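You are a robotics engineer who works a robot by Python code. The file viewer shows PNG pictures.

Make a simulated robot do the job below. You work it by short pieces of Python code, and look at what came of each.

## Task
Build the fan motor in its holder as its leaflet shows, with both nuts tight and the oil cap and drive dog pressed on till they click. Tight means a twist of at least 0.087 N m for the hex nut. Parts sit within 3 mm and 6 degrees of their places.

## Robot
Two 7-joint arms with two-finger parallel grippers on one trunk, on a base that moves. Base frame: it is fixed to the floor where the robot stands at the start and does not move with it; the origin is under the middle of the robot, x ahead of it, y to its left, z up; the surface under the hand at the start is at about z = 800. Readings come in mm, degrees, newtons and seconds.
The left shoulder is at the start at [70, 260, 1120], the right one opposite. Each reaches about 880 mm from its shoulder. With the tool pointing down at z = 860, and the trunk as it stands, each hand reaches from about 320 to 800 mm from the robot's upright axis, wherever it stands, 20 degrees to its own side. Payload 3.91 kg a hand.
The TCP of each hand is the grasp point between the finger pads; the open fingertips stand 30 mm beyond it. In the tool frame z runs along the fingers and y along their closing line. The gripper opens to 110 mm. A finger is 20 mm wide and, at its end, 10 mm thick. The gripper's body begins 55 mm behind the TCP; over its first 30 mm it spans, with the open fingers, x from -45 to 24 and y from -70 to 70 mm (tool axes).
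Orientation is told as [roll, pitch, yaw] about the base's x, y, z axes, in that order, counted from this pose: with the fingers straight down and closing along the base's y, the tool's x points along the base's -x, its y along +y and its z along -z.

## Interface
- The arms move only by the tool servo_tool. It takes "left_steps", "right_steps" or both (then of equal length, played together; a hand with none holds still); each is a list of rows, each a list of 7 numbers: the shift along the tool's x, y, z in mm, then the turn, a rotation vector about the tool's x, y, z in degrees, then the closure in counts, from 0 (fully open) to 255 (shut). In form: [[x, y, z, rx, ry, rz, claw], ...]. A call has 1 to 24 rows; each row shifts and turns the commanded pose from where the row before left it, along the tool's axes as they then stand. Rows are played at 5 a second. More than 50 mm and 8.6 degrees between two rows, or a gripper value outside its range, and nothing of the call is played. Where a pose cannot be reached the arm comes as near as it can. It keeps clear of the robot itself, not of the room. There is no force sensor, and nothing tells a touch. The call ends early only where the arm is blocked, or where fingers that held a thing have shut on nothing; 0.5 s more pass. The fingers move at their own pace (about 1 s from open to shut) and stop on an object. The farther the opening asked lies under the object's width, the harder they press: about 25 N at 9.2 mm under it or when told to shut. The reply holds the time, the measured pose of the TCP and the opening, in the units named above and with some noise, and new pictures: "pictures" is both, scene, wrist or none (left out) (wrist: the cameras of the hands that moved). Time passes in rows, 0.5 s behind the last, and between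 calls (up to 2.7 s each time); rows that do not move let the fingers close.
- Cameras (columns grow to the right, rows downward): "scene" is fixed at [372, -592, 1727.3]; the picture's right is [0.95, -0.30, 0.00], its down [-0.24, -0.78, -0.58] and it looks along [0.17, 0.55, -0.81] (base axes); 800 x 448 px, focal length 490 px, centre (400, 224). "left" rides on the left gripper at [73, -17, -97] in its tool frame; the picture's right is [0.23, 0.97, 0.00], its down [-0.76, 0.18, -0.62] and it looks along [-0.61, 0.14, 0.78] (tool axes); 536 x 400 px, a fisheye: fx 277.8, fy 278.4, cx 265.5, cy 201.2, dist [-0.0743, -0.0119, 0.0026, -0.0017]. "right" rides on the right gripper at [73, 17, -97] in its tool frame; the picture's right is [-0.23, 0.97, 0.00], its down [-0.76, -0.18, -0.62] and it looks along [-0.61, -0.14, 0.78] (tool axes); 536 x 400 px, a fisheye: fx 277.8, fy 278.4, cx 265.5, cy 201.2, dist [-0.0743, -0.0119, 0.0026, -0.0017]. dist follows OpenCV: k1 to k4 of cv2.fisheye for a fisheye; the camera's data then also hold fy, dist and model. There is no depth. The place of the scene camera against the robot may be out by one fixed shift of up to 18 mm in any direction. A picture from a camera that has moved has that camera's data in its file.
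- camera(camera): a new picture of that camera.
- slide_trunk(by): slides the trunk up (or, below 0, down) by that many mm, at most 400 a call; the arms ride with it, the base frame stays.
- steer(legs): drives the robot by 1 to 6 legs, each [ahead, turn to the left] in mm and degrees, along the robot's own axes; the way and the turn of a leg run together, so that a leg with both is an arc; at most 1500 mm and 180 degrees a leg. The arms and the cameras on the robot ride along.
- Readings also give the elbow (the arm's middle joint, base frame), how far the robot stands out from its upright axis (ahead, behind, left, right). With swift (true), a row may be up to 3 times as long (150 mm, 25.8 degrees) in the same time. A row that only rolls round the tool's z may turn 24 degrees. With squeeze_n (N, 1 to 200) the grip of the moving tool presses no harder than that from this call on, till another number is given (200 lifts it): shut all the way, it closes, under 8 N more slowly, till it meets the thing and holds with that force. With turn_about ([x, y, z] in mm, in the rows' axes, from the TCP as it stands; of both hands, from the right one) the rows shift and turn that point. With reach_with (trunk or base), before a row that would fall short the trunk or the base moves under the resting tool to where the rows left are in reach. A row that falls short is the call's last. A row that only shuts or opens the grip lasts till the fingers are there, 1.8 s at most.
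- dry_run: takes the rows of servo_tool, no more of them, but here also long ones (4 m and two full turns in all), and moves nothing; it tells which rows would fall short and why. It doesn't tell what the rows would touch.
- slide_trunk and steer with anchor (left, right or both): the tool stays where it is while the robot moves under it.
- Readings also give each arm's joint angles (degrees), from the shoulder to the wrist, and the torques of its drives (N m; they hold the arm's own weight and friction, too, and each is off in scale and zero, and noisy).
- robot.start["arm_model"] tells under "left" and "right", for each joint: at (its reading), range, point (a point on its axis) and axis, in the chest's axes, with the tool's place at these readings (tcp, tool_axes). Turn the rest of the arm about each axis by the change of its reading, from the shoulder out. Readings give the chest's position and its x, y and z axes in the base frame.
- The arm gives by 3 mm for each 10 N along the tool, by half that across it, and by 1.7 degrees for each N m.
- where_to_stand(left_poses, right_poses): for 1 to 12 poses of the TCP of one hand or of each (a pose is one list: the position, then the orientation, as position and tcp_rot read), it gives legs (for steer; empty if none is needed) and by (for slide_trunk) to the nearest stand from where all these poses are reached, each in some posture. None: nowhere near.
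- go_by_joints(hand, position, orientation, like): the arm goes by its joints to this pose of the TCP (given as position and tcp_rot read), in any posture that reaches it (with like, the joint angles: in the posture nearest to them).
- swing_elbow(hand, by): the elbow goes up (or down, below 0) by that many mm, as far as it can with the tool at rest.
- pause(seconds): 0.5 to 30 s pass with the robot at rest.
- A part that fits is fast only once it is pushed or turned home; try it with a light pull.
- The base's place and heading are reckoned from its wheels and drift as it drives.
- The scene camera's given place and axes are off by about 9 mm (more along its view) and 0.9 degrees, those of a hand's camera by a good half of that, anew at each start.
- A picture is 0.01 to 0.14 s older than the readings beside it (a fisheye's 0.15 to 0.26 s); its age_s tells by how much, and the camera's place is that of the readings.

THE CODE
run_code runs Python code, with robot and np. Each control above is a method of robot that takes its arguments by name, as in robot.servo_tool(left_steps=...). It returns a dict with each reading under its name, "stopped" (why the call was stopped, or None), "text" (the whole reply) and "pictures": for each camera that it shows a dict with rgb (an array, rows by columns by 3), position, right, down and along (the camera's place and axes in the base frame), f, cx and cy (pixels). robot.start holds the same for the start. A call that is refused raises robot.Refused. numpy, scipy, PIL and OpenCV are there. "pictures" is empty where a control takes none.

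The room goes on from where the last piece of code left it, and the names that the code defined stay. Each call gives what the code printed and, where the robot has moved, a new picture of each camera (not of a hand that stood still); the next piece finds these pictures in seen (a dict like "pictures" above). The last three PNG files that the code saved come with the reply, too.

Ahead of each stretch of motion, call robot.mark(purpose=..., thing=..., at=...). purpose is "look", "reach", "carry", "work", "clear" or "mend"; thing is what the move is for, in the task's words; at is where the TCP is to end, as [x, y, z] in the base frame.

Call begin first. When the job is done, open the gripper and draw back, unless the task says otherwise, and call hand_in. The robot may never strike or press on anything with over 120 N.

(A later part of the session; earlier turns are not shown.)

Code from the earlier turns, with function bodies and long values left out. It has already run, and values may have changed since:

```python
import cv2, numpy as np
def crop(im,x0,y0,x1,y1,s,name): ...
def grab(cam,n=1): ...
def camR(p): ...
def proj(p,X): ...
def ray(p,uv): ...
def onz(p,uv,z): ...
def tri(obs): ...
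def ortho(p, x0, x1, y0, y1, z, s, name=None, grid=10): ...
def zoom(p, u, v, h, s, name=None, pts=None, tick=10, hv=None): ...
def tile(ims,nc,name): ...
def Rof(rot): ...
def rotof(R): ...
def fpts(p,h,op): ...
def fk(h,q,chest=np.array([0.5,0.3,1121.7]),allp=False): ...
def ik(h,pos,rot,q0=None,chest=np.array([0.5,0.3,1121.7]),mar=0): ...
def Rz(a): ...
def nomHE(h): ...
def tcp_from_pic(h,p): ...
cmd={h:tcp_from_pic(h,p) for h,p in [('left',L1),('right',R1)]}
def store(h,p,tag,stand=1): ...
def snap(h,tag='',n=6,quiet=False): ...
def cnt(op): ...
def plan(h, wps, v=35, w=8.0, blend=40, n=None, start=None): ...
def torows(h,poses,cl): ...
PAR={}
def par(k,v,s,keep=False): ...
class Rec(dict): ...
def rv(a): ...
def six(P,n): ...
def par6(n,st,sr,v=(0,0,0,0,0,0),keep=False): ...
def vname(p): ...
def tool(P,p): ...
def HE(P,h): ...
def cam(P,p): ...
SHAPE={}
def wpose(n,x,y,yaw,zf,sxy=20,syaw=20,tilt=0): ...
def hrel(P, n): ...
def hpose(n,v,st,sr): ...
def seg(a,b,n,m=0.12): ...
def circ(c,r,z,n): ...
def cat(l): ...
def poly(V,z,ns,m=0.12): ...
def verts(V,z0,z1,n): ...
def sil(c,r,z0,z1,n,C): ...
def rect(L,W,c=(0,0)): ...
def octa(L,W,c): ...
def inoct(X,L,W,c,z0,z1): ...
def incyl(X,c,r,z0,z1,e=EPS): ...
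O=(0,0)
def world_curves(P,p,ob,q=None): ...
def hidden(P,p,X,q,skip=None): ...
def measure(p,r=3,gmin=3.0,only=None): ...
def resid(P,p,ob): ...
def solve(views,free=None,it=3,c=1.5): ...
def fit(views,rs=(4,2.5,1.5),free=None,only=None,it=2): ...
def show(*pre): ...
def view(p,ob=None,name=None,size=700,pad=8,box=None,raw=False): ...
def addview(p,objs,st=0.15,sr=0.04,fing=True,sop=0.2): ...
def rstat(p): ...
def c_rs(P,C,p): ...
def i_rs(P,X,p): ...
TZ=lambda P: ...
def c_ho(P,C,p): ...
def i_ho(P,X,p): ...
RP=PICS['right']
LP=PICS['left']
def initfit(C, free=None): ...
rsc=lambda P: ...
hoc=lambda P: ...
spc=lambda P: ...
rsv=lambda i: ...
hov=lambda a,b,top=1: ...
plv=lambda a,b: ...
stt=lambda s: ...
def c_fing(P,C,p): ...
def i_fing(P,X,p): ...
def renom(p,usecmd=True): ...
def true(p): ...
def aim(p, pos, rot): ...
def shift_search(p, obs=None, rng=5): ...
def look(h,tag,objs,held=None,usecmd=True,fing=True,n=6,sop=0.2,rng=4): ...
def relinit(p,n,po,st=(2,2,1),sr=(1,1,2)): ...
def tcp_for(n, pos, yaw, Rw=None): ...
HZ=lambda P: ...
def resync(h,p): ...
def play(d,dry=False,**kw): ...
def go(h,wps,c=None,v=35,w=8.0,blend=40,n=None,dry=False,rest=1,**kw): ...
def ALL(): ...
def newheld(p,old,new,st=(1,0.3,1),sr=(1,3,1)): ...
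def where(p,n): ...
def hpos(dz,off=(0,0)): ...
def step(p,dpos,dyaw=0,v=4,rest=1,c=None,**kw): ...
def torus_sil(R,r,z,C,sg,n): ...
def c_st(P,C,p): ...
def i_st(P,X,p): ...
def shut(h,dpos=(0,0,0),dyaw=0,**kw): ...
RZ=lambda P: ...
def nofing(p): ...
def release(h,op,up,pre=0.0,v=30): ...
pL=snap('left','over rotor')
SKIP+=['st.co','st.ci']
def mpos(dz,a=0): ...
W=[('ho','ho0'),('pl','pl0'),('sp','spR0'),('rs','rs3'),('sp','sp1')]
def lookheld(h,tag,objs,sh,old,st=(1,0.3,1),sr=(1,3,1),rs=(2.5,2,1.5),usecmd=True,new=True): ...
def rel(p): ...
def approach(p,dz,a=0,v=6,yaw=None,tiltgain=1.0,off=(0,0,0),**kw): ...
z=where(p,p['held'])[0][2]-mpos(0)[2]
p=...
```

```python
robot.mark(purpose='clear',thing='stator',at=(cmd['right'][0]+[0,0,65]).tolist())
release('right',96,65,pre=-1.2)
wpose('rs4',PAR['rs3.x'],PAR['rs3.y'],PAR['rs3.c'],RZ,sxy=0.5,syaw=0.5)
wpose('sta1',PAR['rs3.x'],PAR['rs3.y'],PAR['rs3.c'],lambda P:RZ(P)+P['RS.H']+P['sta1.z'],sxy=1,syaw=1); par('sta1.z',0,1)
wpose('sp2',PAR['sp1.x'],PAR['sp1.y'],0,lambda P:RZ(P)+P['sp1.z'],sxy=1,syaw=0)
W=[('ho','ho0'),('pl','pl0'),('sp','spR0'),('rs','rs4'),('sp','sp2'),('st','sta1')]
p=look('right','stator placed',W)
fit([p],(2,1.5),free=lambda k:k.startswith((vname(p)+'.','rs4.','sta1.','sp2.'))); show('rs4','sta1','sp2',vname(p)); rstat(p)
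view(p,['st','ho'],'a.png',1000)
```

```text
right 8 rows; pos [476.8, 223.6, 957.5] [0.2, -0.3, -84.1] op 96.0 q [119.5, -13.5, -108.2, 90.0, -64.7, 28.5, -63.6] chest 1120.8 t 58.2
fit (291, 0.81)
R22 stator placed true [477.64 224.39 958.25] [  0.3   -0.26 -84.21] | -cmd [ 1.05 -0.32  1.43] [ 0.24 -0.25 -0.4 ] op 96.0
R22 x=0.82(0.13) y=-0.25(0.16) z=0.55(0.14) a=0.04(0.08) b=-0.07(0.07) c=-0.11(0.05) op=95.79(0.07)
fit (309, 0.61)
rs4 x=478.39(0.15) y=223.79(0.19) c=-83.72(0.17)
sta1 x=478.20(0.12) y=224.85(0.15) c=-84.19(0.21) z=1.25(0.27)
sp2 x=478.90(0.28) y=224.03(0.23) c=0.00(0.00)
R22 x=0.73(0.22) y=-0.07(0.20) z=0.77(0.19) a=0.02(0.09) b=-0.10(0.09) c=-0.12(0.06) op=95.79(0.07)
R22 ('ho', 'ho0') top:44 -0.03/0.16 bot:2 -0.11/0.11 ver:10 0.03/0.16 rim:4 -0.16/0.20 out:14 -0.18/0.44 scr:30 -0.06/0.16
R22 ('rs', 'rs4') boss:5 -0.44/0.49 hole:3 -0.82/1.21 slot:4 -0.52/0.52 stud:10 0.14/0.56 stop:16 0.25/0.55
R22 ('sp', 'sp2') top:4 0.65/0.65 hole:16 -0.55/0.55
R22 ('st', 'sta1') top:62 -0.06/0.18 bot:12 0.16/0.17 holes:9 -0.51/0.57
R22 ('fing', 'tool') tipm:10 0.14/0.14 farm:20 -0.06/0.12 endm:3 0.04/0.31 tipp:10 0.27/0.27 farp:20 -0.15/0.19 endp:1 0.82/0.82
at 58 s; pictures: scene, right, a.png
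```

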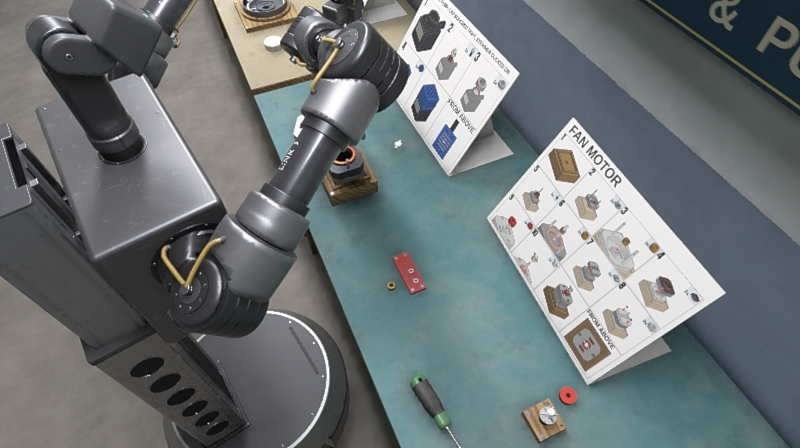

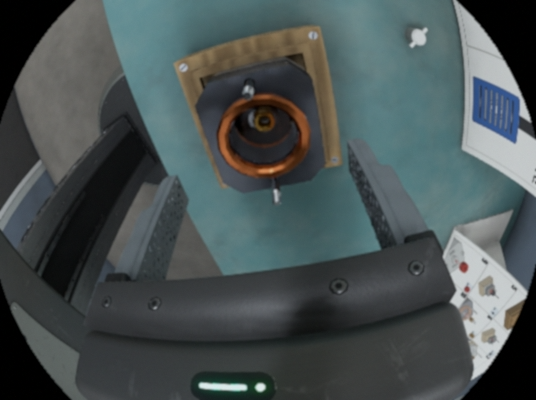

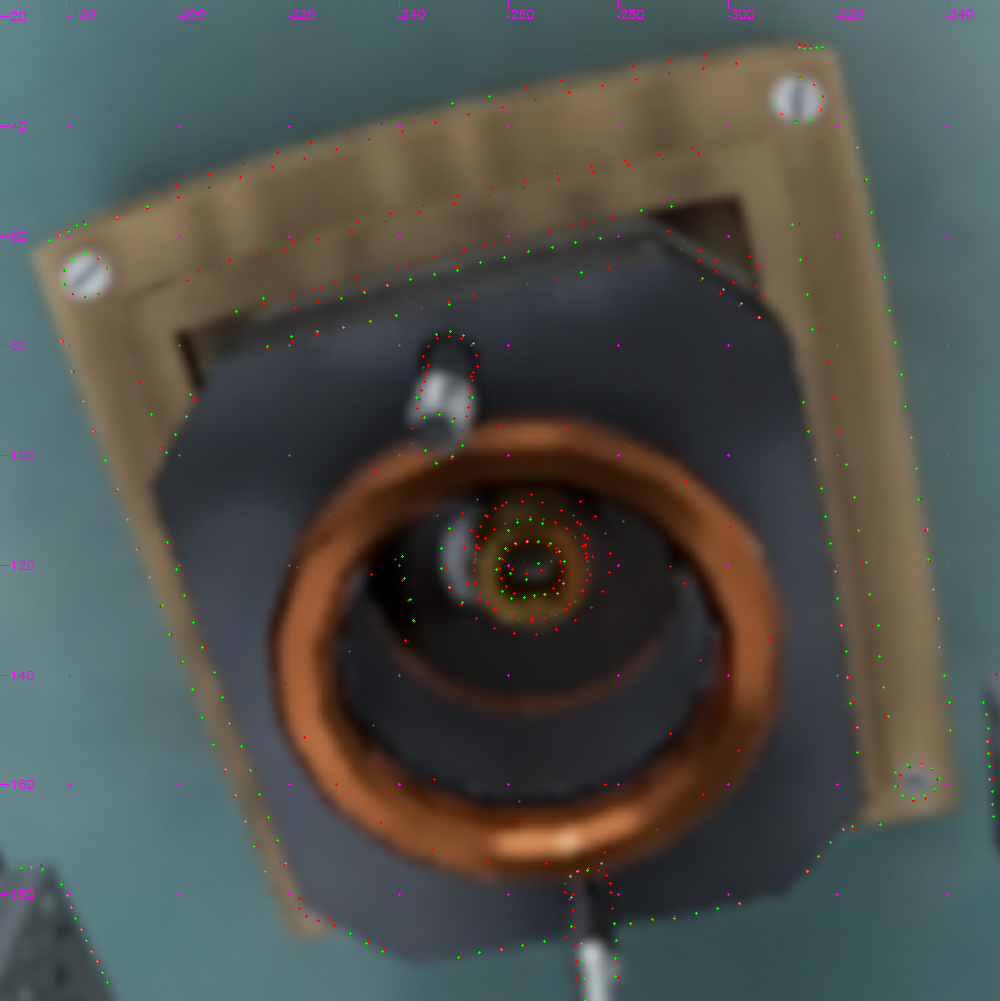

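```python
tg=[PAR['spR0.x']-1.5,PAR['spR0.y'],905]
robot.mark(purpose='reach',thing='second brass bush',at=tg)
go('right',[([484,100,975],[0,0,-84]),(tg,[0,0,-84])],c=cnt(36),v=42,blend=80)
pR=look('right','over spR',[('pl','pl0'),('sp','spR0')])
for k,v,s in [('r',20,1.5),('H',24,2),('sr',4,0.3),('top',84,3),('low',40,20)]: par('RO.'+k,v,s)
def c_ro(P,C,p):
    g=lambda k:P['RO.'+k]
    return dict(top=circ(O,g('r'),g('H'),40),bot=circ(O,g('r'),0,40),sil=sil(O,g('r'),0,g('H'),5,C),shaft=sil(O,g('sr'),g('H')+3,g('top')-3,16,C),tip=circ(O,g('sr'),g('top'),14),lshaft=sil(O,g('sr'),-g('low')+3,-3,12,C),ltip=circ(O,g('sr'),-g('low'),14))
def i_ro(P,X,p):
    g=lambda k:P['RO.'+k]; return incyl(X,O,g('r'),0,g('H'))|incyl(X,O,g('sr'),-g('low'),g('top'))
SHAPE['ro']=(c_ro,i_ro)
for k,v,s in [('L',49,2),('H',56,3),('sx',17.5,2)]: par('BL.'+k,v,s)
SHAPE['bl']=(lambda P,C,p:dict(top=poly(rect(P['BL.L'],P['BL.L']),P['BL.H'],12),bot=poly(rect(P['BL.L'],P['BL.L']),0,12),ver=verts(rect(P['BL.L'],P['BL.L']),0,P['BL.H'],8),scr=cat([circ(v,P['HO.sr'],P['BL.H']+0.3,10) for v in rect(2*P['BL.sx'],2*P['BL.sx'])])),lambda P,X,p:inoct(X,P['BL.L'],P['BL.L'],0,0,P['BL.H']))
wpose('bl0',572.7,536.5,6.4,TZ); wpose('ro0',573.4,537.5,0,lambda P:P['table']+P['BL.H'],syaw=0)
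for k,v,s in [('L',92,0.1),('W',80,0.1),('c',13,0.2),('H',19.5,2),('br',12,1),('bz',27,3),('hr',4.3,0.5),('sh',3.2,0.5)]: par('FS.'+k,v,s)
def c_fs(P,C,p):
    g=lambda k:P['FS.'+k]; V=octa(g('L'),g('W'),g('c'))
    return dict(top=poly(V,g('H'),[14,4]),bot=poly(V,0,[14,4]),boss=circ(O,g('br'),g('bz'),28),bossb=circ(O,g('br'),g('H'),28),hole=circ(O,g('hr'),g('bz'),16),
      slot=cat([poly(rect(P['RS.sl'],P['RS.sw'],(0,s*P['RS.sy'])),g('H'),[6,2]) for s in(-1,1)]),holes=cat([circ((s*P['RS.sx'],0),g('sh'),g('H'),14) for s in(-1,1)]))
def i_fs(P,X,p):
    g=lambda k:P['FS.'+k]; return inoct(X,g('L'),g('W'),g('c'),0,g('H'))|incyl(X,O,g('br'),5,g('bz'))
SHAPE['fs']=(c_fs,i_fs); wpose('fs0',430.4,427.8,np.degrees(np.arctan2(464.28-427.78,443.68-430.37))-180,TZ)
WL=[('bl','bl0'),('ro','ro0'),('fs','fs0')]
addview(pL,[('ho','ho0'),('rs','rs3')]+WL,0.7,0.12)
for q in LP[:3]: q['objs']+=WL
RP[1]['objs']+=[('fs','fs0')]
fit([pL],(3,2),free=lambda k:k.startswith('L9.'))
fit(LP[:3]+[pL,RP[1]],(3,2,1.5),free=lambda k:k.startswith(('L9.','bl0.','ro0.','fs0.','RO.','BL.','FS.')))
fit(ALL(),(1.5,))
show('heleft','bl0','ro0','fs0','RO','BL','FS','L9'); rstat(pL)
tile([view(pL,'bl'),view(pL,'fs'),view(LP[2],'bl'),view(pR,'pl',raw=True)],2,'a.png')
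```

```text
right 12 rows; pos [496.7, -101.8, 904.5] [0.0, 0.1, -84.1] op 36.4 q [118.2, 33.9, -117.0, 141.6, -65.5, 6.5, -65.2] chest 1120.3 t 61.0
fit (128, 0.75)
R23 over spR true [ 497.77 -101.21  904.23] [  0.06   0.08 -84.19] | -cmd [ 0.6  -0.19 -0.77] [ 0.09 -0.05 -0.19] op 36.4
R23 x=0.79(0.21) y=0.17(0.26) z=-0.67(0.38) a=-0.00(0.11) b=-0.06(0.11) c=-0.05(0.10) op=36.99(0.08)
fit (670, 1.06)
fit (3032, 0.59)
fit (11295, 0.57)
heleft x=5.49(0.24) y=-0.47(0.20) z=2.05(0.24) a=-0.73(0.06) b=-0.04(0.08) c=-0.32(0.06)
bl0 x=572.29(0.33) y=537.43(0.32) c=6.87(0.14)
ro0 x=572.61(0.33) y=537.40(0.32) c=0.00(0.00)
fs0 x=430.33(0.26) y=427.16(0.26) c=-110.49(0.12)
RO r=20.35(0.06) H=25.94(0.20) sr=3.57(0.05) top=84.32(0.28) low=40.00(20.00)
BL L=49.58(0.10) H=55.16(0.23) sx=17.93(0.09)
FS L=92.14(0.09) W=80.08(0.09) c=13.00(0.11) H=19.70(0.18) br=11.75(0.16) bz=27.60(0.27) hr=3.58(0.09) sh=2.82(0.07)
L9 x=-0.72(0.34) y=-0.66(0.34) z=-0.29(0.36) a=0.11(0.06) b=0.15(0.07) c=-0.17(0.05) op=30.46(0.09)
L9 ('ho', 'ho0') top:38 -0.16/0.20 bot:17 -0.13/0.23 ver:5 0.16/0.16 rim:15 0.22/0.22 out:20 0.03/0.13 outb:16 0.25/0.25 scr:20 0.12/0.24
L9 ('rs', 'rs3') top:34 -0.06/0.12 rec:42 0.22/0.22 boss:1 -0.87/0.87 hole:3 0.49/0.49 slot:18 0.10/0.20 stud:28 0.08/0.29 stop:16 0.52/0.68
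L9 ('bl', 'bl0') top:29 -0.14/0.17 bot:24 0.06/0.19 ver:24 -0.03/0.17 scr:22 -0.00/0.20
L9 ('ro', 'ro0') top:30 -0.25/0.26 bot:14 0.44/0.61 shaft:31 -0.10/0.22 tip:11 0.38/0.58
L9 ('fs', 'fs0') top:72 -0.03/0.06 bot:15 -0.07/0.18 boss:8 -0.26/0.26 bossb:9 0.11/0.11 hole:16 -0.10/0.10 slot:32 0.24/0.24 holes:27 -0.07/0.13
L9 ('fing', 'tool') tipm:7 0.02/0.45 endm:3 -0.02/0.23 tipp:10 0.03/0.07 farp:20 0.27/0.28 endp:3 0.67/0.67
at 61 s; pictures: scene, right, a.png
```

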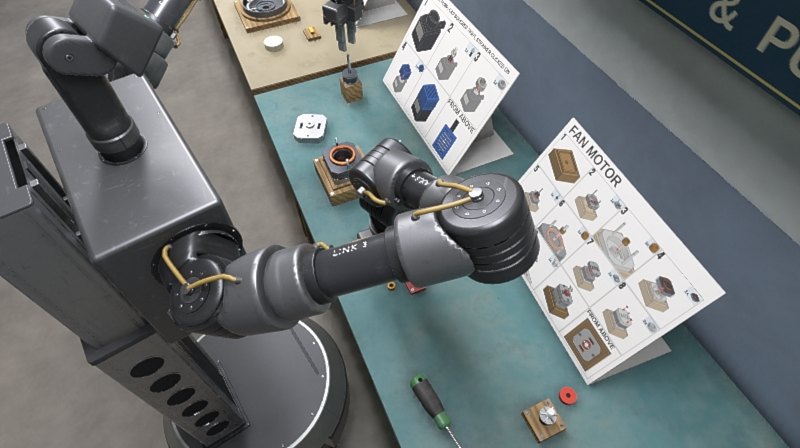

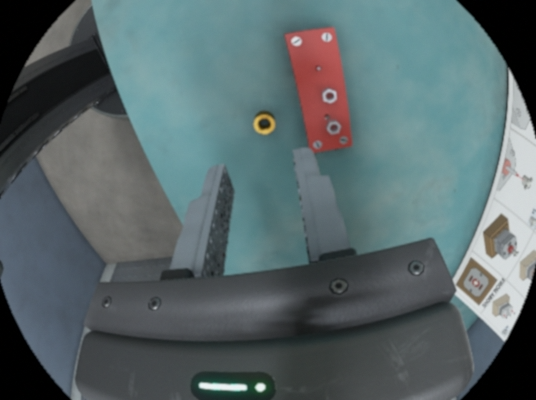

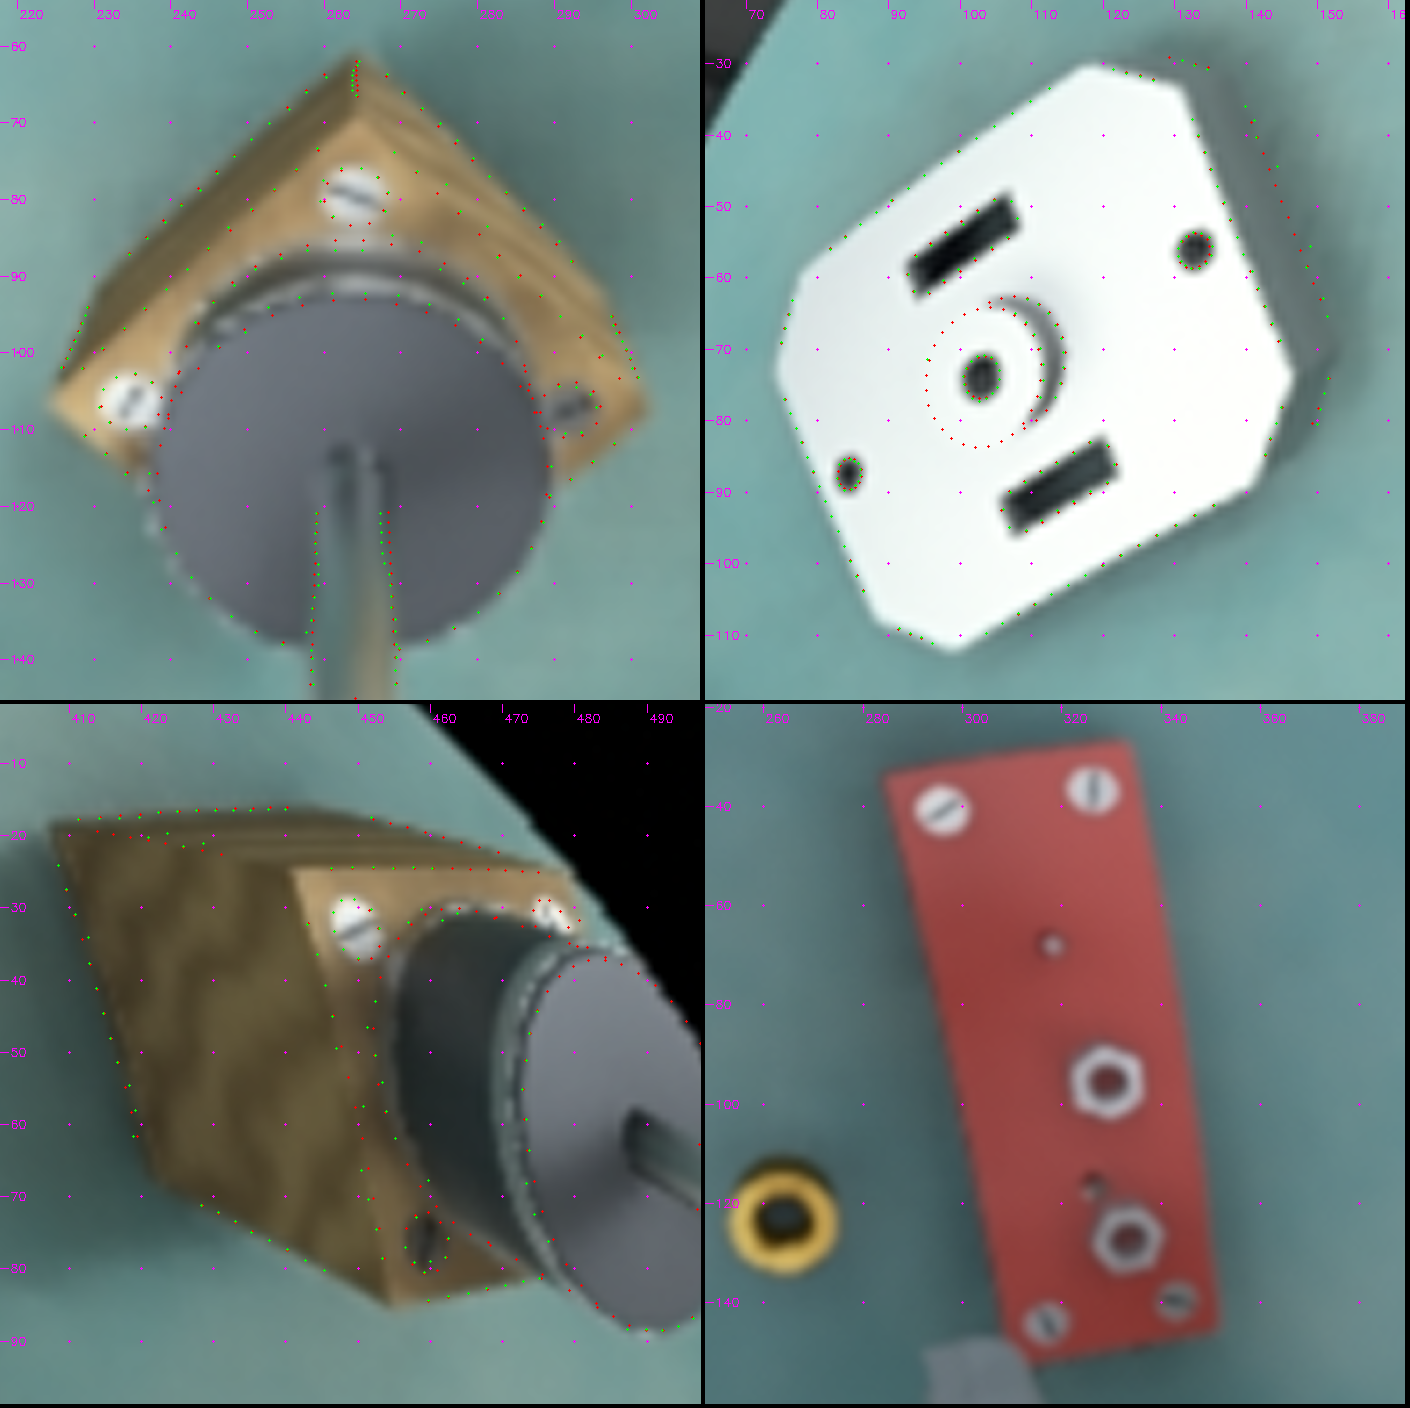

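```python
SKIP+=['ro.lshaft','ro.ltip']
tg=aim(pL,[PAR['ro0.x'],PAR['ro0.y'],926],[0,0,-50]); print(tg[0],rotof(tg[1]))
robot.mark(purpose='reach',thing='rotor',at=tg[0].tolist())
go('left',[tg],c=cnt(26),v=22)
p=look('left','at rotor',[('ho','ho0')]+WL)
fit([p,pL]+LP[:3],(2,1.5),free=lambda k:k.startswith((vname(p)+'.','L9.','bl0.','ro0.','RO.','BL.'))); show('RO','ro0',vname(p)); rstat(p)
t,R=true(p); print(t-[PAR['ro0.x'],PAR['ro0.y'],0],rotof(R))
view(p,'bl','a.png',1000,pad=25)
```

```text
[574.48 538.85 926.67] [  0.26  -0.21 -49.75]
left 7 rows; pos [573.8, 540.7, 925.2] [0.2, -0.3, -50.0] op 25.8 q [113.8, 28.1, -131.3, 70.3, -68.7, 29.4, 63.2] chest 1120.9 t 62.6
fit (554, 0.67)
L10 at rotor true [572.76 539.23 926.53] [ -0.1   -0.15 -49.99] | -cmd [-1.71  0.37 -0.15] [-0.19  0.31 -0.24] op 25.8
L10 x=-0.86(0.10) y=-0.47(0.06) z=0.90(0.14) a=-0.01(0.03) b=0.32(0.05) c=0.03(0.02) op=26.34(0.09)
fit (2773, 0.57)
RO r=20.33(0.05) H=25.90(0.16) sr=3.70(0.03) top=84.44(0.19) low=40.00(20.00)
ro0 x=572.64(0.07) y=537.31(0.08) c=0.00(0.00)
L10 x=-0.83(0.12) y=-0.45(0.11) z=0.86(0.17) a=-0.01(0.03) b=0.33(0.05) c=0.03(0.03) op=26.34(0.09)
L10 ('ho', 'ho0') top:33 -0.24/0.30 bot:16 -0.11/0.14 ver:5 0.14/0.14 rim:24 -0.11/0.29 rimb:18 -0.96/0.99 out:24 -0.09/0.45 outb:16 0.22/0.22 hole:14 -0.17/0.50 scr:9 -0.02/0.21
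L10 ('bl', 'bl0') top:26 -0.22/0.23 bot:24 0.11/0.17 ver:24 -0.01/0.10 scr:26 0.26/0.26
L10 ('ro', 'ro0') top:14 -0.19/0.22 bot:15 0.55/0.63 shaft:32 -0.13/0.35 tip:10 -0.09/0.26
L10 ('fs', 'fs0') top:72 0.03/0.05 bot:9 -0.22/0.32 boss:25 -0.17/0.21 bossb:11 -0.02/0.04 hole:16 -0.18/0.18 slot:32 0.25/0.25 holes:27 -0.10/0.11
L10 ('fing', 'tool') tipm:3 -0.66/0.66 endm:3 -0.02/0.18 tipp:3 -0.13/0.13 farp:20 0.25/0.27 endp:3 0.27/0.27
[  0.16   1.94 926.49] [ -0.11  -0.15 -49.99]
at 63 s; pictures: scene, left, a.png
```

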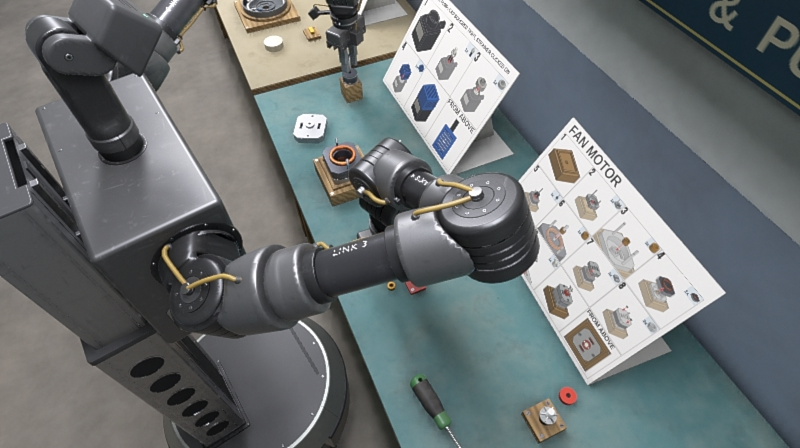

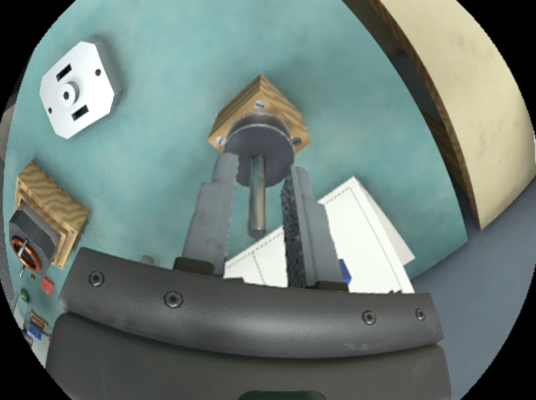

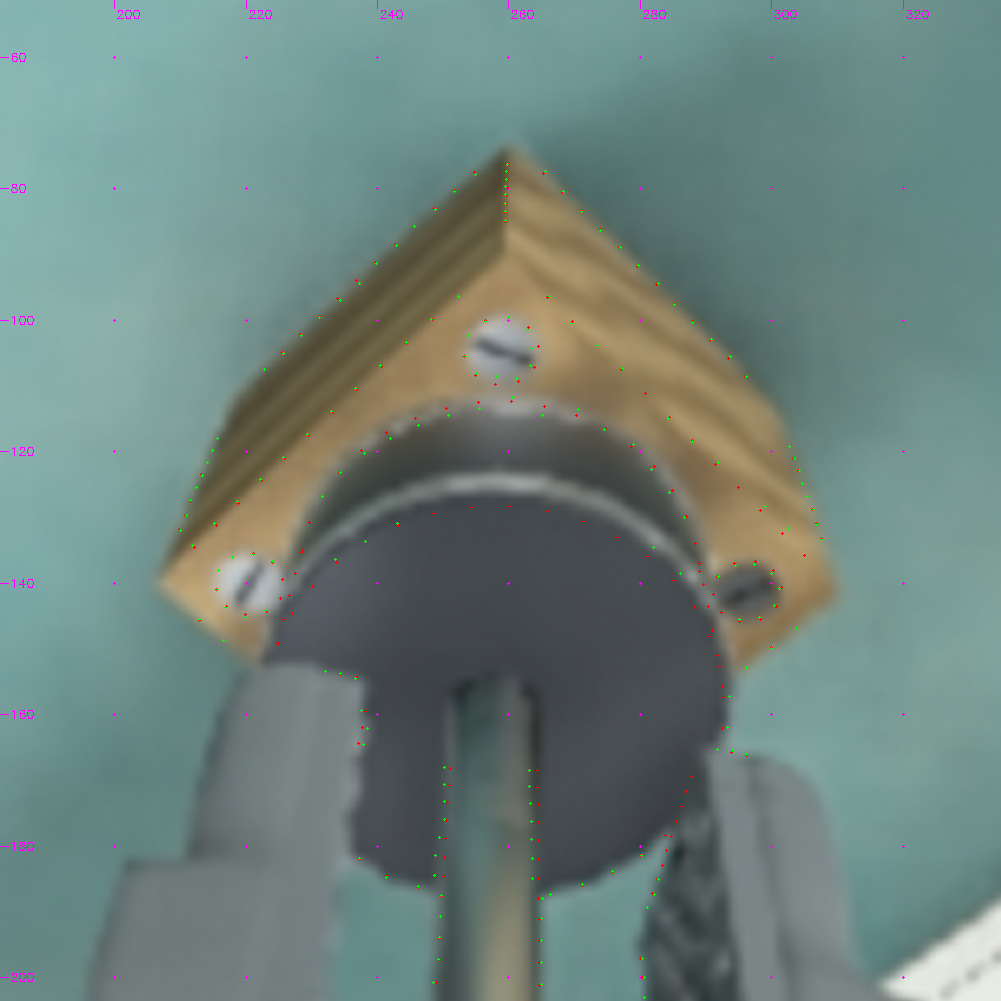

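```python
par('RO.rt',19.7,1); par('RO.c',1,0.5); PAR['RO.r']=20.8; PAR['RO.H']=24.8
def c_ro(P,C,p):
    g=lambda k:P['RO.'+k]
    return dict(top=circ(O,g('rt'),g('H'),40),ch=circ(O,g('r'),g('H')-g('c'),40),bot=circ(O,g('r'),g('c'),40),sil=sil(O,g('r'),2,g('H')-2,5,C),shaft=sil(O,g('sr'),g('H')+3,g('top')-3,16,C),foot=circ(O,g('sr'),g('H'),14),tip=circ(O,g('sr'),g('top'),14),lshaft=sil(O,g('sr'),-g('low')+3,-3,12,C),ltip=circ(O,g('sr'),-g('low'),14))
def i_ro(P,X,p):
    g=lambda k:P['RO.'+k]; return incyl(X,O,g('r'),g('c'),g('H')-g('c'))|incyl(X,O,g('rt'),0,g('H'))|incyl(X,O,g('sr'),-g('low'),g('top'))
SHAPE['ro']=(c_ro,i_ro)
p['occ']=[('rs','rs4'),('st','sta1')]
fit([p,pL]+LP[:3],(2,1.5,1.5),free=lambda k:k.startswith((vname(p)+'.','L9.','bl0.','ro0.','RO.','BL.'))); show('RO','BL','ro0','bl0',vname(p)); rstat(p)
t,R=true(p); d=np.array([PAR['ro0.x'],PAR['ro0.y'],t[2]])-t; print(d)
shut('left',d)
WL=[('bl','bl0'),('fs','fs0')]
p=look('left','grip rotor',WL,fing=False); relinit(p,'roH','ro0',st=(1,1,0.3),sr=(1,1,0)); p['objs'].append(('ro','roH')); p['held']='roH'
print([round(PAR['roH.'+k],2) for k in 'xyzabc'])
fit([p],(2,1.5),free=lambda k:k.startswith((vname(p)+'.','roH.'))); show('roH',vname(p)); rstat(p); print(where(p,'roH'))
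view(p,'bl','a.png',1000,box=(262,165,85))
```

```text
fit (2712, 0.56)
RO r=19.21(0.34) H=25.54(0.17) sr=3.68(0.03) top=84.75(0.19) low=40.00(20.00) rt=20.83(0.06) c=1.47(0.46)
BL L=49.58(0.07) H=55.13(0.14) sx=17.93(0.06)
ro0 x=572.40(0.07) y=537.43(0.08) c=0.00(0.00)
bl0 x=572.28(0.05) y=537.40(0.07) c=7.03(0.09)
L10 x=-0.85(0.12) y=-0.47(0.11) z=0.87(0.17) a=-0.04(0.03) b=0.30(0.05) c=0.01(0.03) op=26.34(0.09)
L10 ('ho', 'ho0') top:30 -0.23/0.26 bot:16 -0.06/0.10 ver:5 0.10/0.10 rim:17 -0.07/0.23 out:20 -0.02/0.35 outb:16 0.27/0.27 scr:8 0.08/0.17
L10 ('bl', 'bl0') top:26 -0.19/0.23 bot:24 0.12/0.18 ver:24 -0.02/0.10 scr:25 0.20/0.28
L10 ('ro', 'ro0') top:19 -0.28/0.29 shaft:32 -0.08/0.42 foot:9 0.39/0.65 tip:10 -0.10/0.24
L10 ('fs', 'fs0') top:72 0.02/0.06 bot:9 -0.22/0.30 boss:25 -0.19/0.20 bossb:11 -0.02/0.05 hole:16 -0.18/0.18 slot:32 0.25/0.25 holes:27 -0.10/0.13
L10 ('fing', 'tool') tipm:3 -0.64/0.64 endm:3 -0.03/0.18 tipp:3 -0.20/0.20 farp:20 0.25/0.26 endp:3 0.28/0.28
[-0.38 -1.8   0.  ]
left 2 rows; pos [574.6, 536.9, 926.0] [-0.1, -0.2, -49.8] op 7.7 q [113.8, 28.1, -131.1, 70.7, -68.7, 29.3, 63.5] chest 1120.8 t 63.3
fit (300, 0.52)
L11 grip rotor true [572.95 537.19 925.57] [ -0.1   -0.12 -49.99] | -cmd [-1.15  0.14 -1.1 ] [-0.16  0.34 -0.24] op 7.7
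L11 x=-0.43(0.15) y=-0.35(0.11) z=-0.31(0.20) a=0.08(0.06) b=0.08(0.07) c=-0.10(0.03) op=7.70(0.00)
[-0.69, -0.15, -70.59, 0.1, 0.12, 49.99]
fit (345, 0.54)
roH x=-1.53(0.15) y=-0.67(0.11) z=-70.33(0.25) a=-0.45(0.12) b=0.96(0.23) c=49.99(0.00)
L11 x=-0.41(0.15) y=-0.30(0.11) z=-0.33(0.20) a=0.07(0.06) b=0.09(0.07) c=-0.09(0.03) op=7.70(0.00)
L11 ('bl', 'bl0') top:27 -0.32/0.35 bot:24 0.09/0.16 ver:24 0.06/0.17 scr:24 0.22/0.29
L11 ('fs', 'fs0') top:72 -0.01/0.06 bot:11 -0.39/0.39 boss:25 -0.17/0.17 bossb:11 -0.03/0.05 hole:16 -0.19/0.19 slot:32 0.23/0.23 holes:27 -0.13/0.13
L11 ('ro', 'roH') top:22 -0.16/0.21 shaft:16 -0.11/0.47 foot:6 0.74/0.74 tip:8 0.17/0.31
(array([571.46, 537.78, 855.22]), array([0.28, 0.98, 0.  ]))
at 63 s; pictures: scene, left, a.png
```

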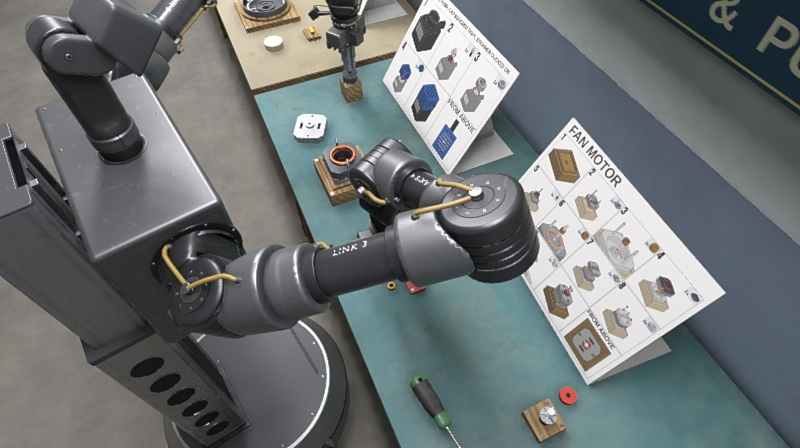

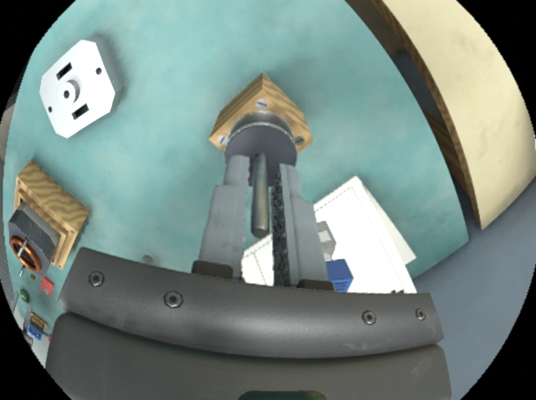

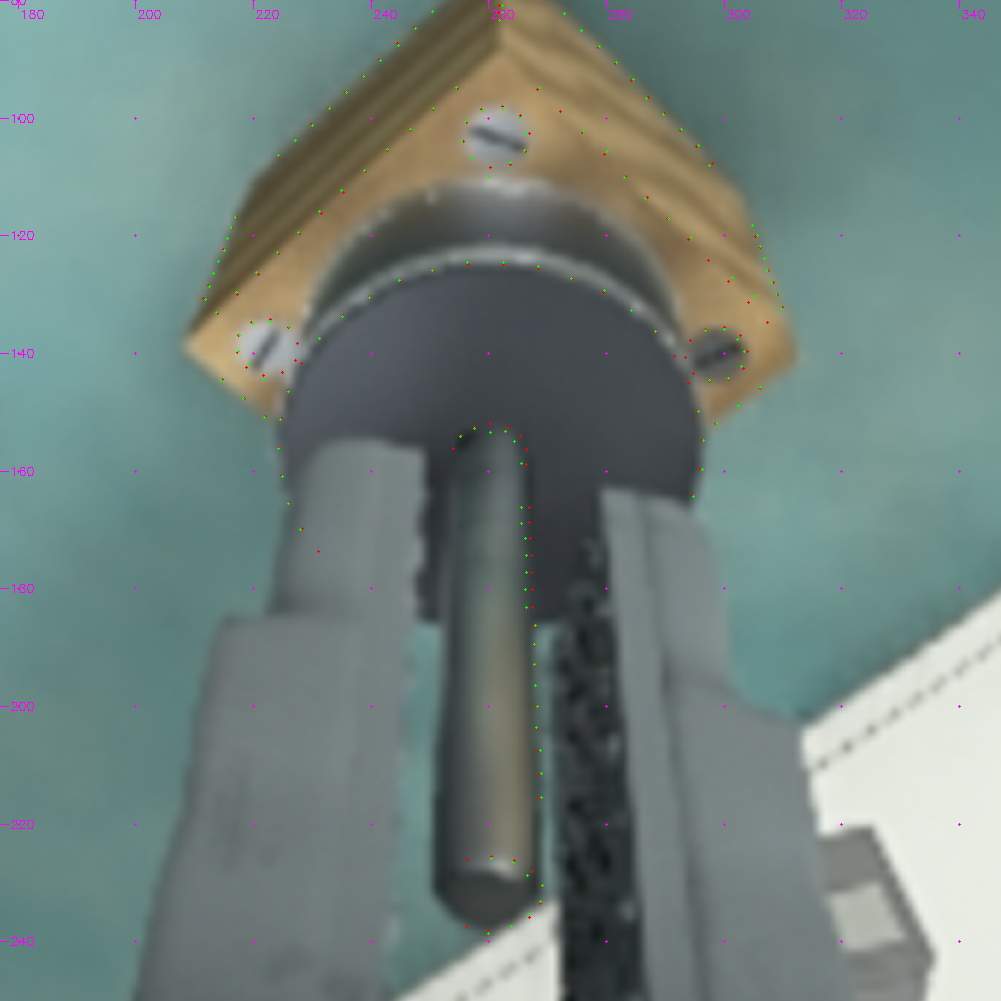

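```python
par('RO.r',21,0.3); par('RO.rt',20.4,0.3); par('RO.c',0.7,0.1); par('RO.sr',3.8,0.2)
fit([LP[10],pL]+LP[:3],(1.5,1.5),free=lambda k:k.startswith(('L10.','L9.','bl0.','ro0.','RO.','BL.'))); show('RO','ro0'); rstat(LP[10])
relinit(p,'roH','ro0',st=(.3,.3,0.3),sr=(.1,.1,0)); print([round(PAR['roH.'+k],2) for k in 'xyzabc'])
c0=cmd['left']
robot.mark(purpose='carry',thing='rotor',at=mpos(16.5+70.6).tolist())
go('left',[(c0[0]+[0,0,72],c0[1])],v=14)
p=lookheld('left','rotor lifted',WL,'ro','roH',st=(.5,.3,0.3),sr=(.1,.1,0))
S3=grab('scene',10)
tile([view(LP[11],box=(262,175,75),raw=True),view(p,box=(262,175,75),raw=True),zoom(S3,350,65,35,10),view(LP[10],box=(262,175,75))],2,'a.png')
```

```text
fit (2635, 0.55)
RO r=20.66(0.11) H=25.94(0.26) sr=3.71(0.03) top=84.83(0.20) low=40.00(20.00) rt=20.40(0.30) c=0.69(0.10)
ro0 x=572.33(0.08) y=537.47(0.09) c=0.00(0.00)
L10 ('ho', 'ho0') top:30 -0.22/0.25 bot:16 -0.08/0.12 ver:5 0.13/0.13 rim:17 -0.07/0.24 out:20 -0.01/0.34 outb:16 0.28/0.28 scr:8 0.08/0.16
L10 ('bl', 'bl0') top:26 -0.22/0.23 bot:24 0.13/0.17 ver:24 -0.02/0.10 scr:23 0.19/0.27
L10 ('ro', 'ro0') bot:14 0.54/0.86 shaft:32 -0.02/0.39 foot:8 0.17/0.56 tip:10 -0.06/0.18
L10 ('fs', 'fs0') top:72 0.03/0.06 bot:9 -0.21/0.30 boss:25 -0.19/0.20 bossb:11 -0.03/0.05 hole:16 -0.19/0.19 slot:32 0.25/0.25 holes:27 -0.10/0.11
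L10 ('fing', 'tool') tipm:3 -0.63/0.64 endm:3 -0.02/0.18 tipp:3 -0.18/0.18 farp:20 0.26/0.27 endp:3 0.28/0.28
[-0.74, -0.2, -70.66, 0.12, 0.12, 49.99]
left 9 rows; pos [573.7, 537.8, 998.5] [-0.1, -0.2, -49.8] op 7.7 q [120.4, 25.8, -131.8, 66.9, -75.5, 35.5, 58.6] chest 1120.8 t 65.6
fit (286, 0.45)
L12 rotor lifted true [572.57 538.12 997.75] [ -0.2   -0.13 -49.95] | -cmd [-1.53  1.06 -0.92] [-0.23  0.41 -0.2 ] op 7.7
L12 x=-0.38(0.26) y=0.12(0.20) z=-0.32(0.27) a=0.00(0.08) b=0.19(0.08) c=-0.04(0.03) op=7.70(0.00)
fit (331, 0.51)
ro_L12 x=-0.70(0.13) y=-0.60(0.08) z=-70.34(0.21) a=0.16(0.08) b=0.21(0.09) c=49.99(0.00)
L12 x=-0.38(0.26) y=0.11(0.20) z=-0.33(0.27) a=0.00(0.08) b=0.19(0.08) c=-0.04(0.03) op=7.70(0.00)
L12 part vs motor [ 93.42 313.8   87.71] [ 0.04  0.09 84.04] tq [24.94, -5.22, 7.16, -3.72, 0.12, -0.39, -0.03]
at 66 s; pictures: scene, left, a.png
```

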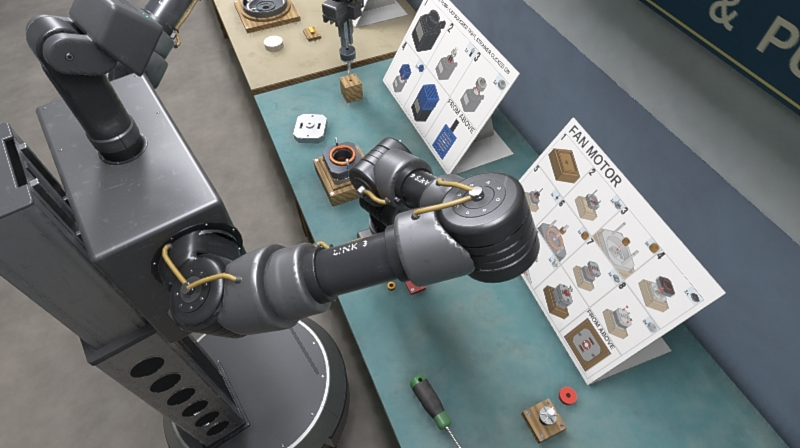

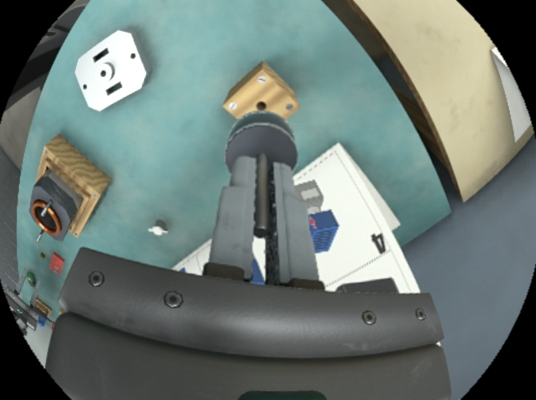

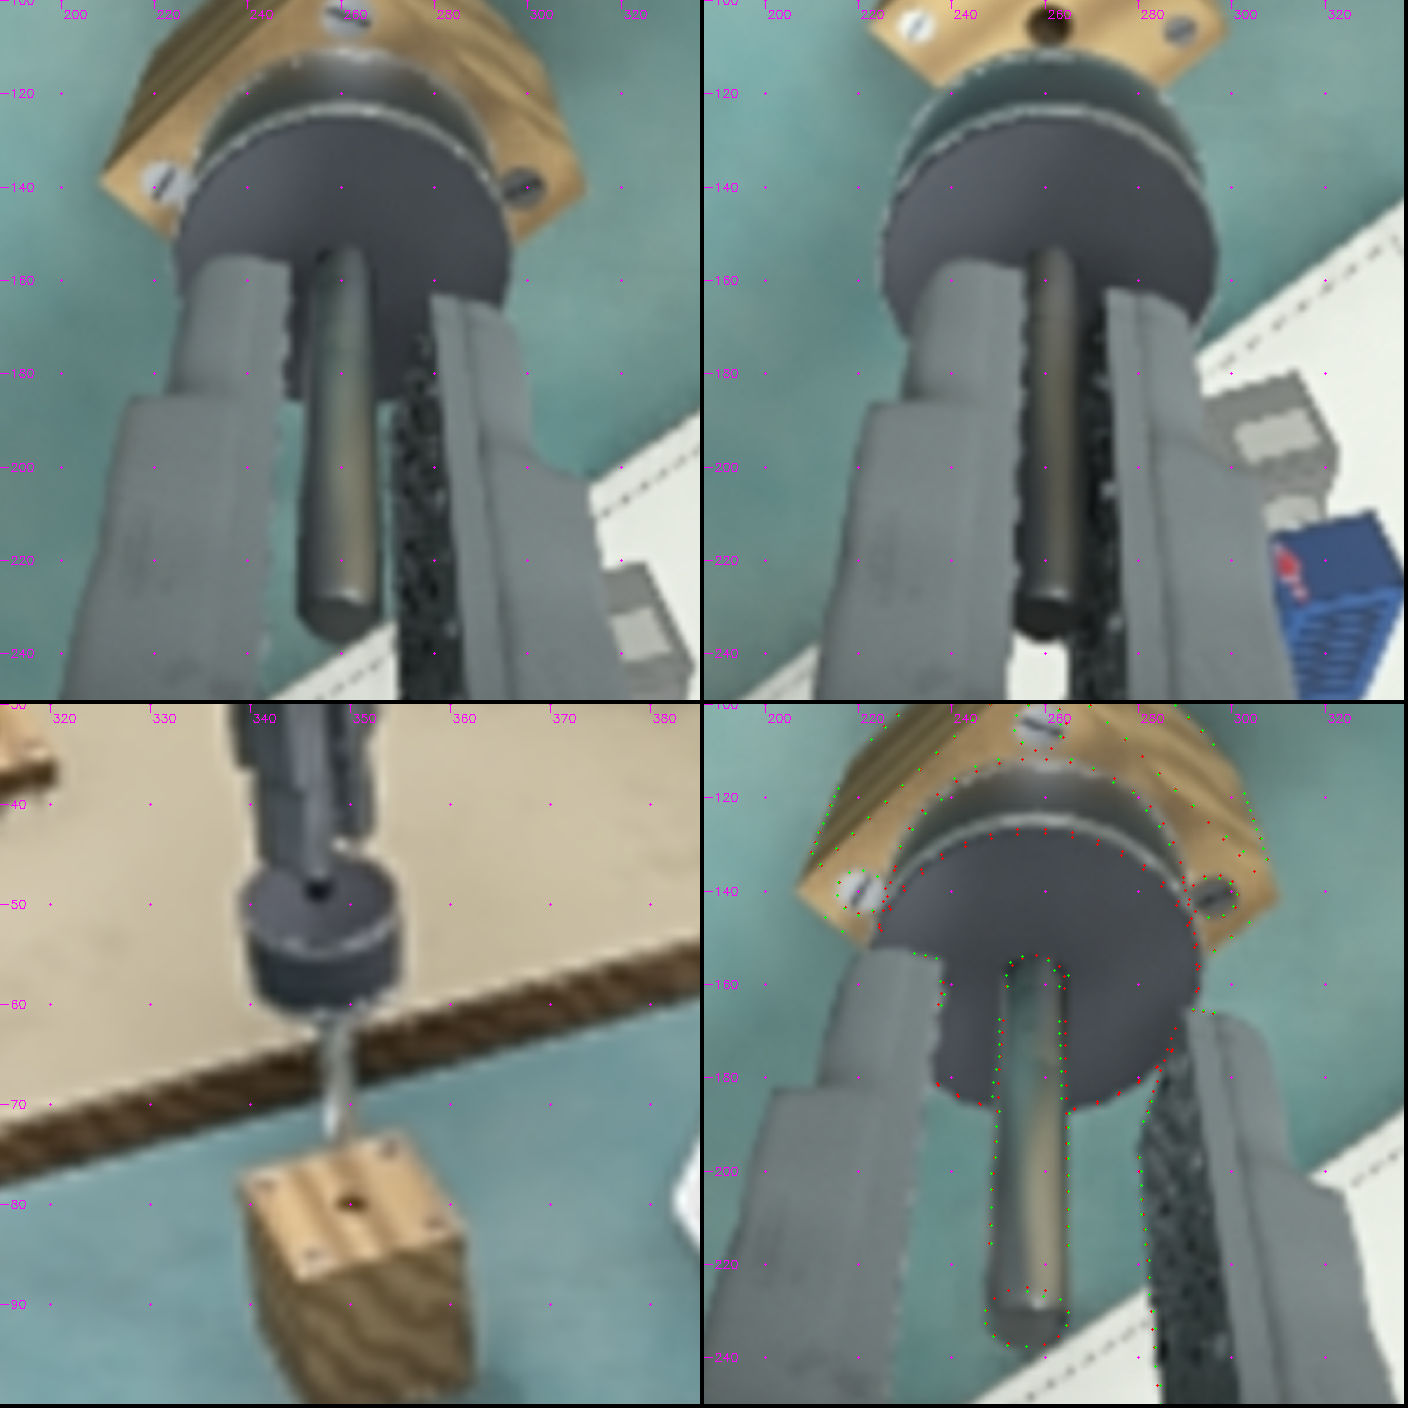

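```python
par('RO.low',50,2)
W=[('ho','ho0'),('rs','rs4'),('sp','sp2'),('st','sta1')]; RSN='rs4'
hpose('roA',[-0.7,-0.35,-70.5,0.12,0.12,50],(.2,.2,.2),(.1,.1,0))
t,R=aim(LP[8],*tcp_for('roA',np.array([PAR['sp2.x'],PAR['sp2.y'],RZ(PAR)+48+50]),-20)); print(t,rotof(R))
c0=cmd['left']
go('left',[(c0[0]+[-12,-40,55],c0[1]),(t+[0,0,45],R),(t,R)],blend=[50,28],v=36)
p=look('left','rotor over bore',W,held=('ro','roA'),fing=False); p['held']='roA'
fit([p,RP[22]],(2,1.5),free=lambda k:k.startswith((vname(p)+'.','R22.','rs4.','sta1.','sp2.'))); show('rs4','sta1','sp2',vname(p)); rstat(p); rel(p)
view(p,'ho','a.png',1200)
```

```text
[ 481.09  223.51 1008.99] [  0.08  -0.16 -69.69]
left 14 rows; pos [481.5, 221.7, 1008.1] [0.0, 0.1, -69.8] op 7.7 q [127.6, 12.0, -110.6, 113.4, -64.0, 28.8, 104.4] chest 1120.3 t 68.8
fit (189, 0.54)
L13 rotor over bore true [ 479.41  223.   1007.75] [  0.14   0.04 -69.98] | -cmd [-1.68 -0.52 -1.25] [ 0.2   0.01 -0.28] op 7.7
L13 x=-0.93(0.21) y=-0.20(0.22) z=-0.76(0.19) a=0.05(0.08) b=-0.07(0.07) c=-0.09(0.06) op=7.70(0.00)
fit (535, 0.62)
rs4 x=478.28(0.11) y=223.82(0.14) c=-83.58(0.15)
sta1 x=478.08(0.09) y=225.05(0.11) c=-83.82(0.17) z=0.74(0.21)
sp2 x=478.75(0.18) y=224.09(0.18) c=0.00(0.00)
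L13 x=-0.76(0.26) y=-0.17(0.26) z=-0.73(0.20) a=0.04(0.09) b=-0.02(0.09) c=-0.08(0.06) op=7.70(0.00)
L13 ('ho', 'ho0') top:41 -0.05/0.08 ver:4 -0.06/0.14 rim:2 0.07/0.07 out:17 -0.10/0.12 scr:30 -0.12/0.23
L13 ('rs', 'rs4') boss:16 -0.24/0.30 hole:2 -0.69/0.69 slot:4 0.15/0.15 stop:4 0.13/0.23
L13 ('sp', 'sp2') hole:13 -0.05/0.14
L13 ('st', 'sta1') top:47 0.04/0.15 holes:6 -0.42/0.50
L13 ('ro', 'roA') bot:12 -0.48/0.88 shaft:16 -0.02/0.50 foot:6 0.69/0.69 tip:8 -0.63/0.98
L13 part vs motor [ 0.82 -0.17 97.58] [ 0.22 -0.14 63.62] tq [20.24, 0.36, 8.36, -3.31, 0.04, -0.22, -0.15]
at 69 s; pictures: scene, left, a.png
```

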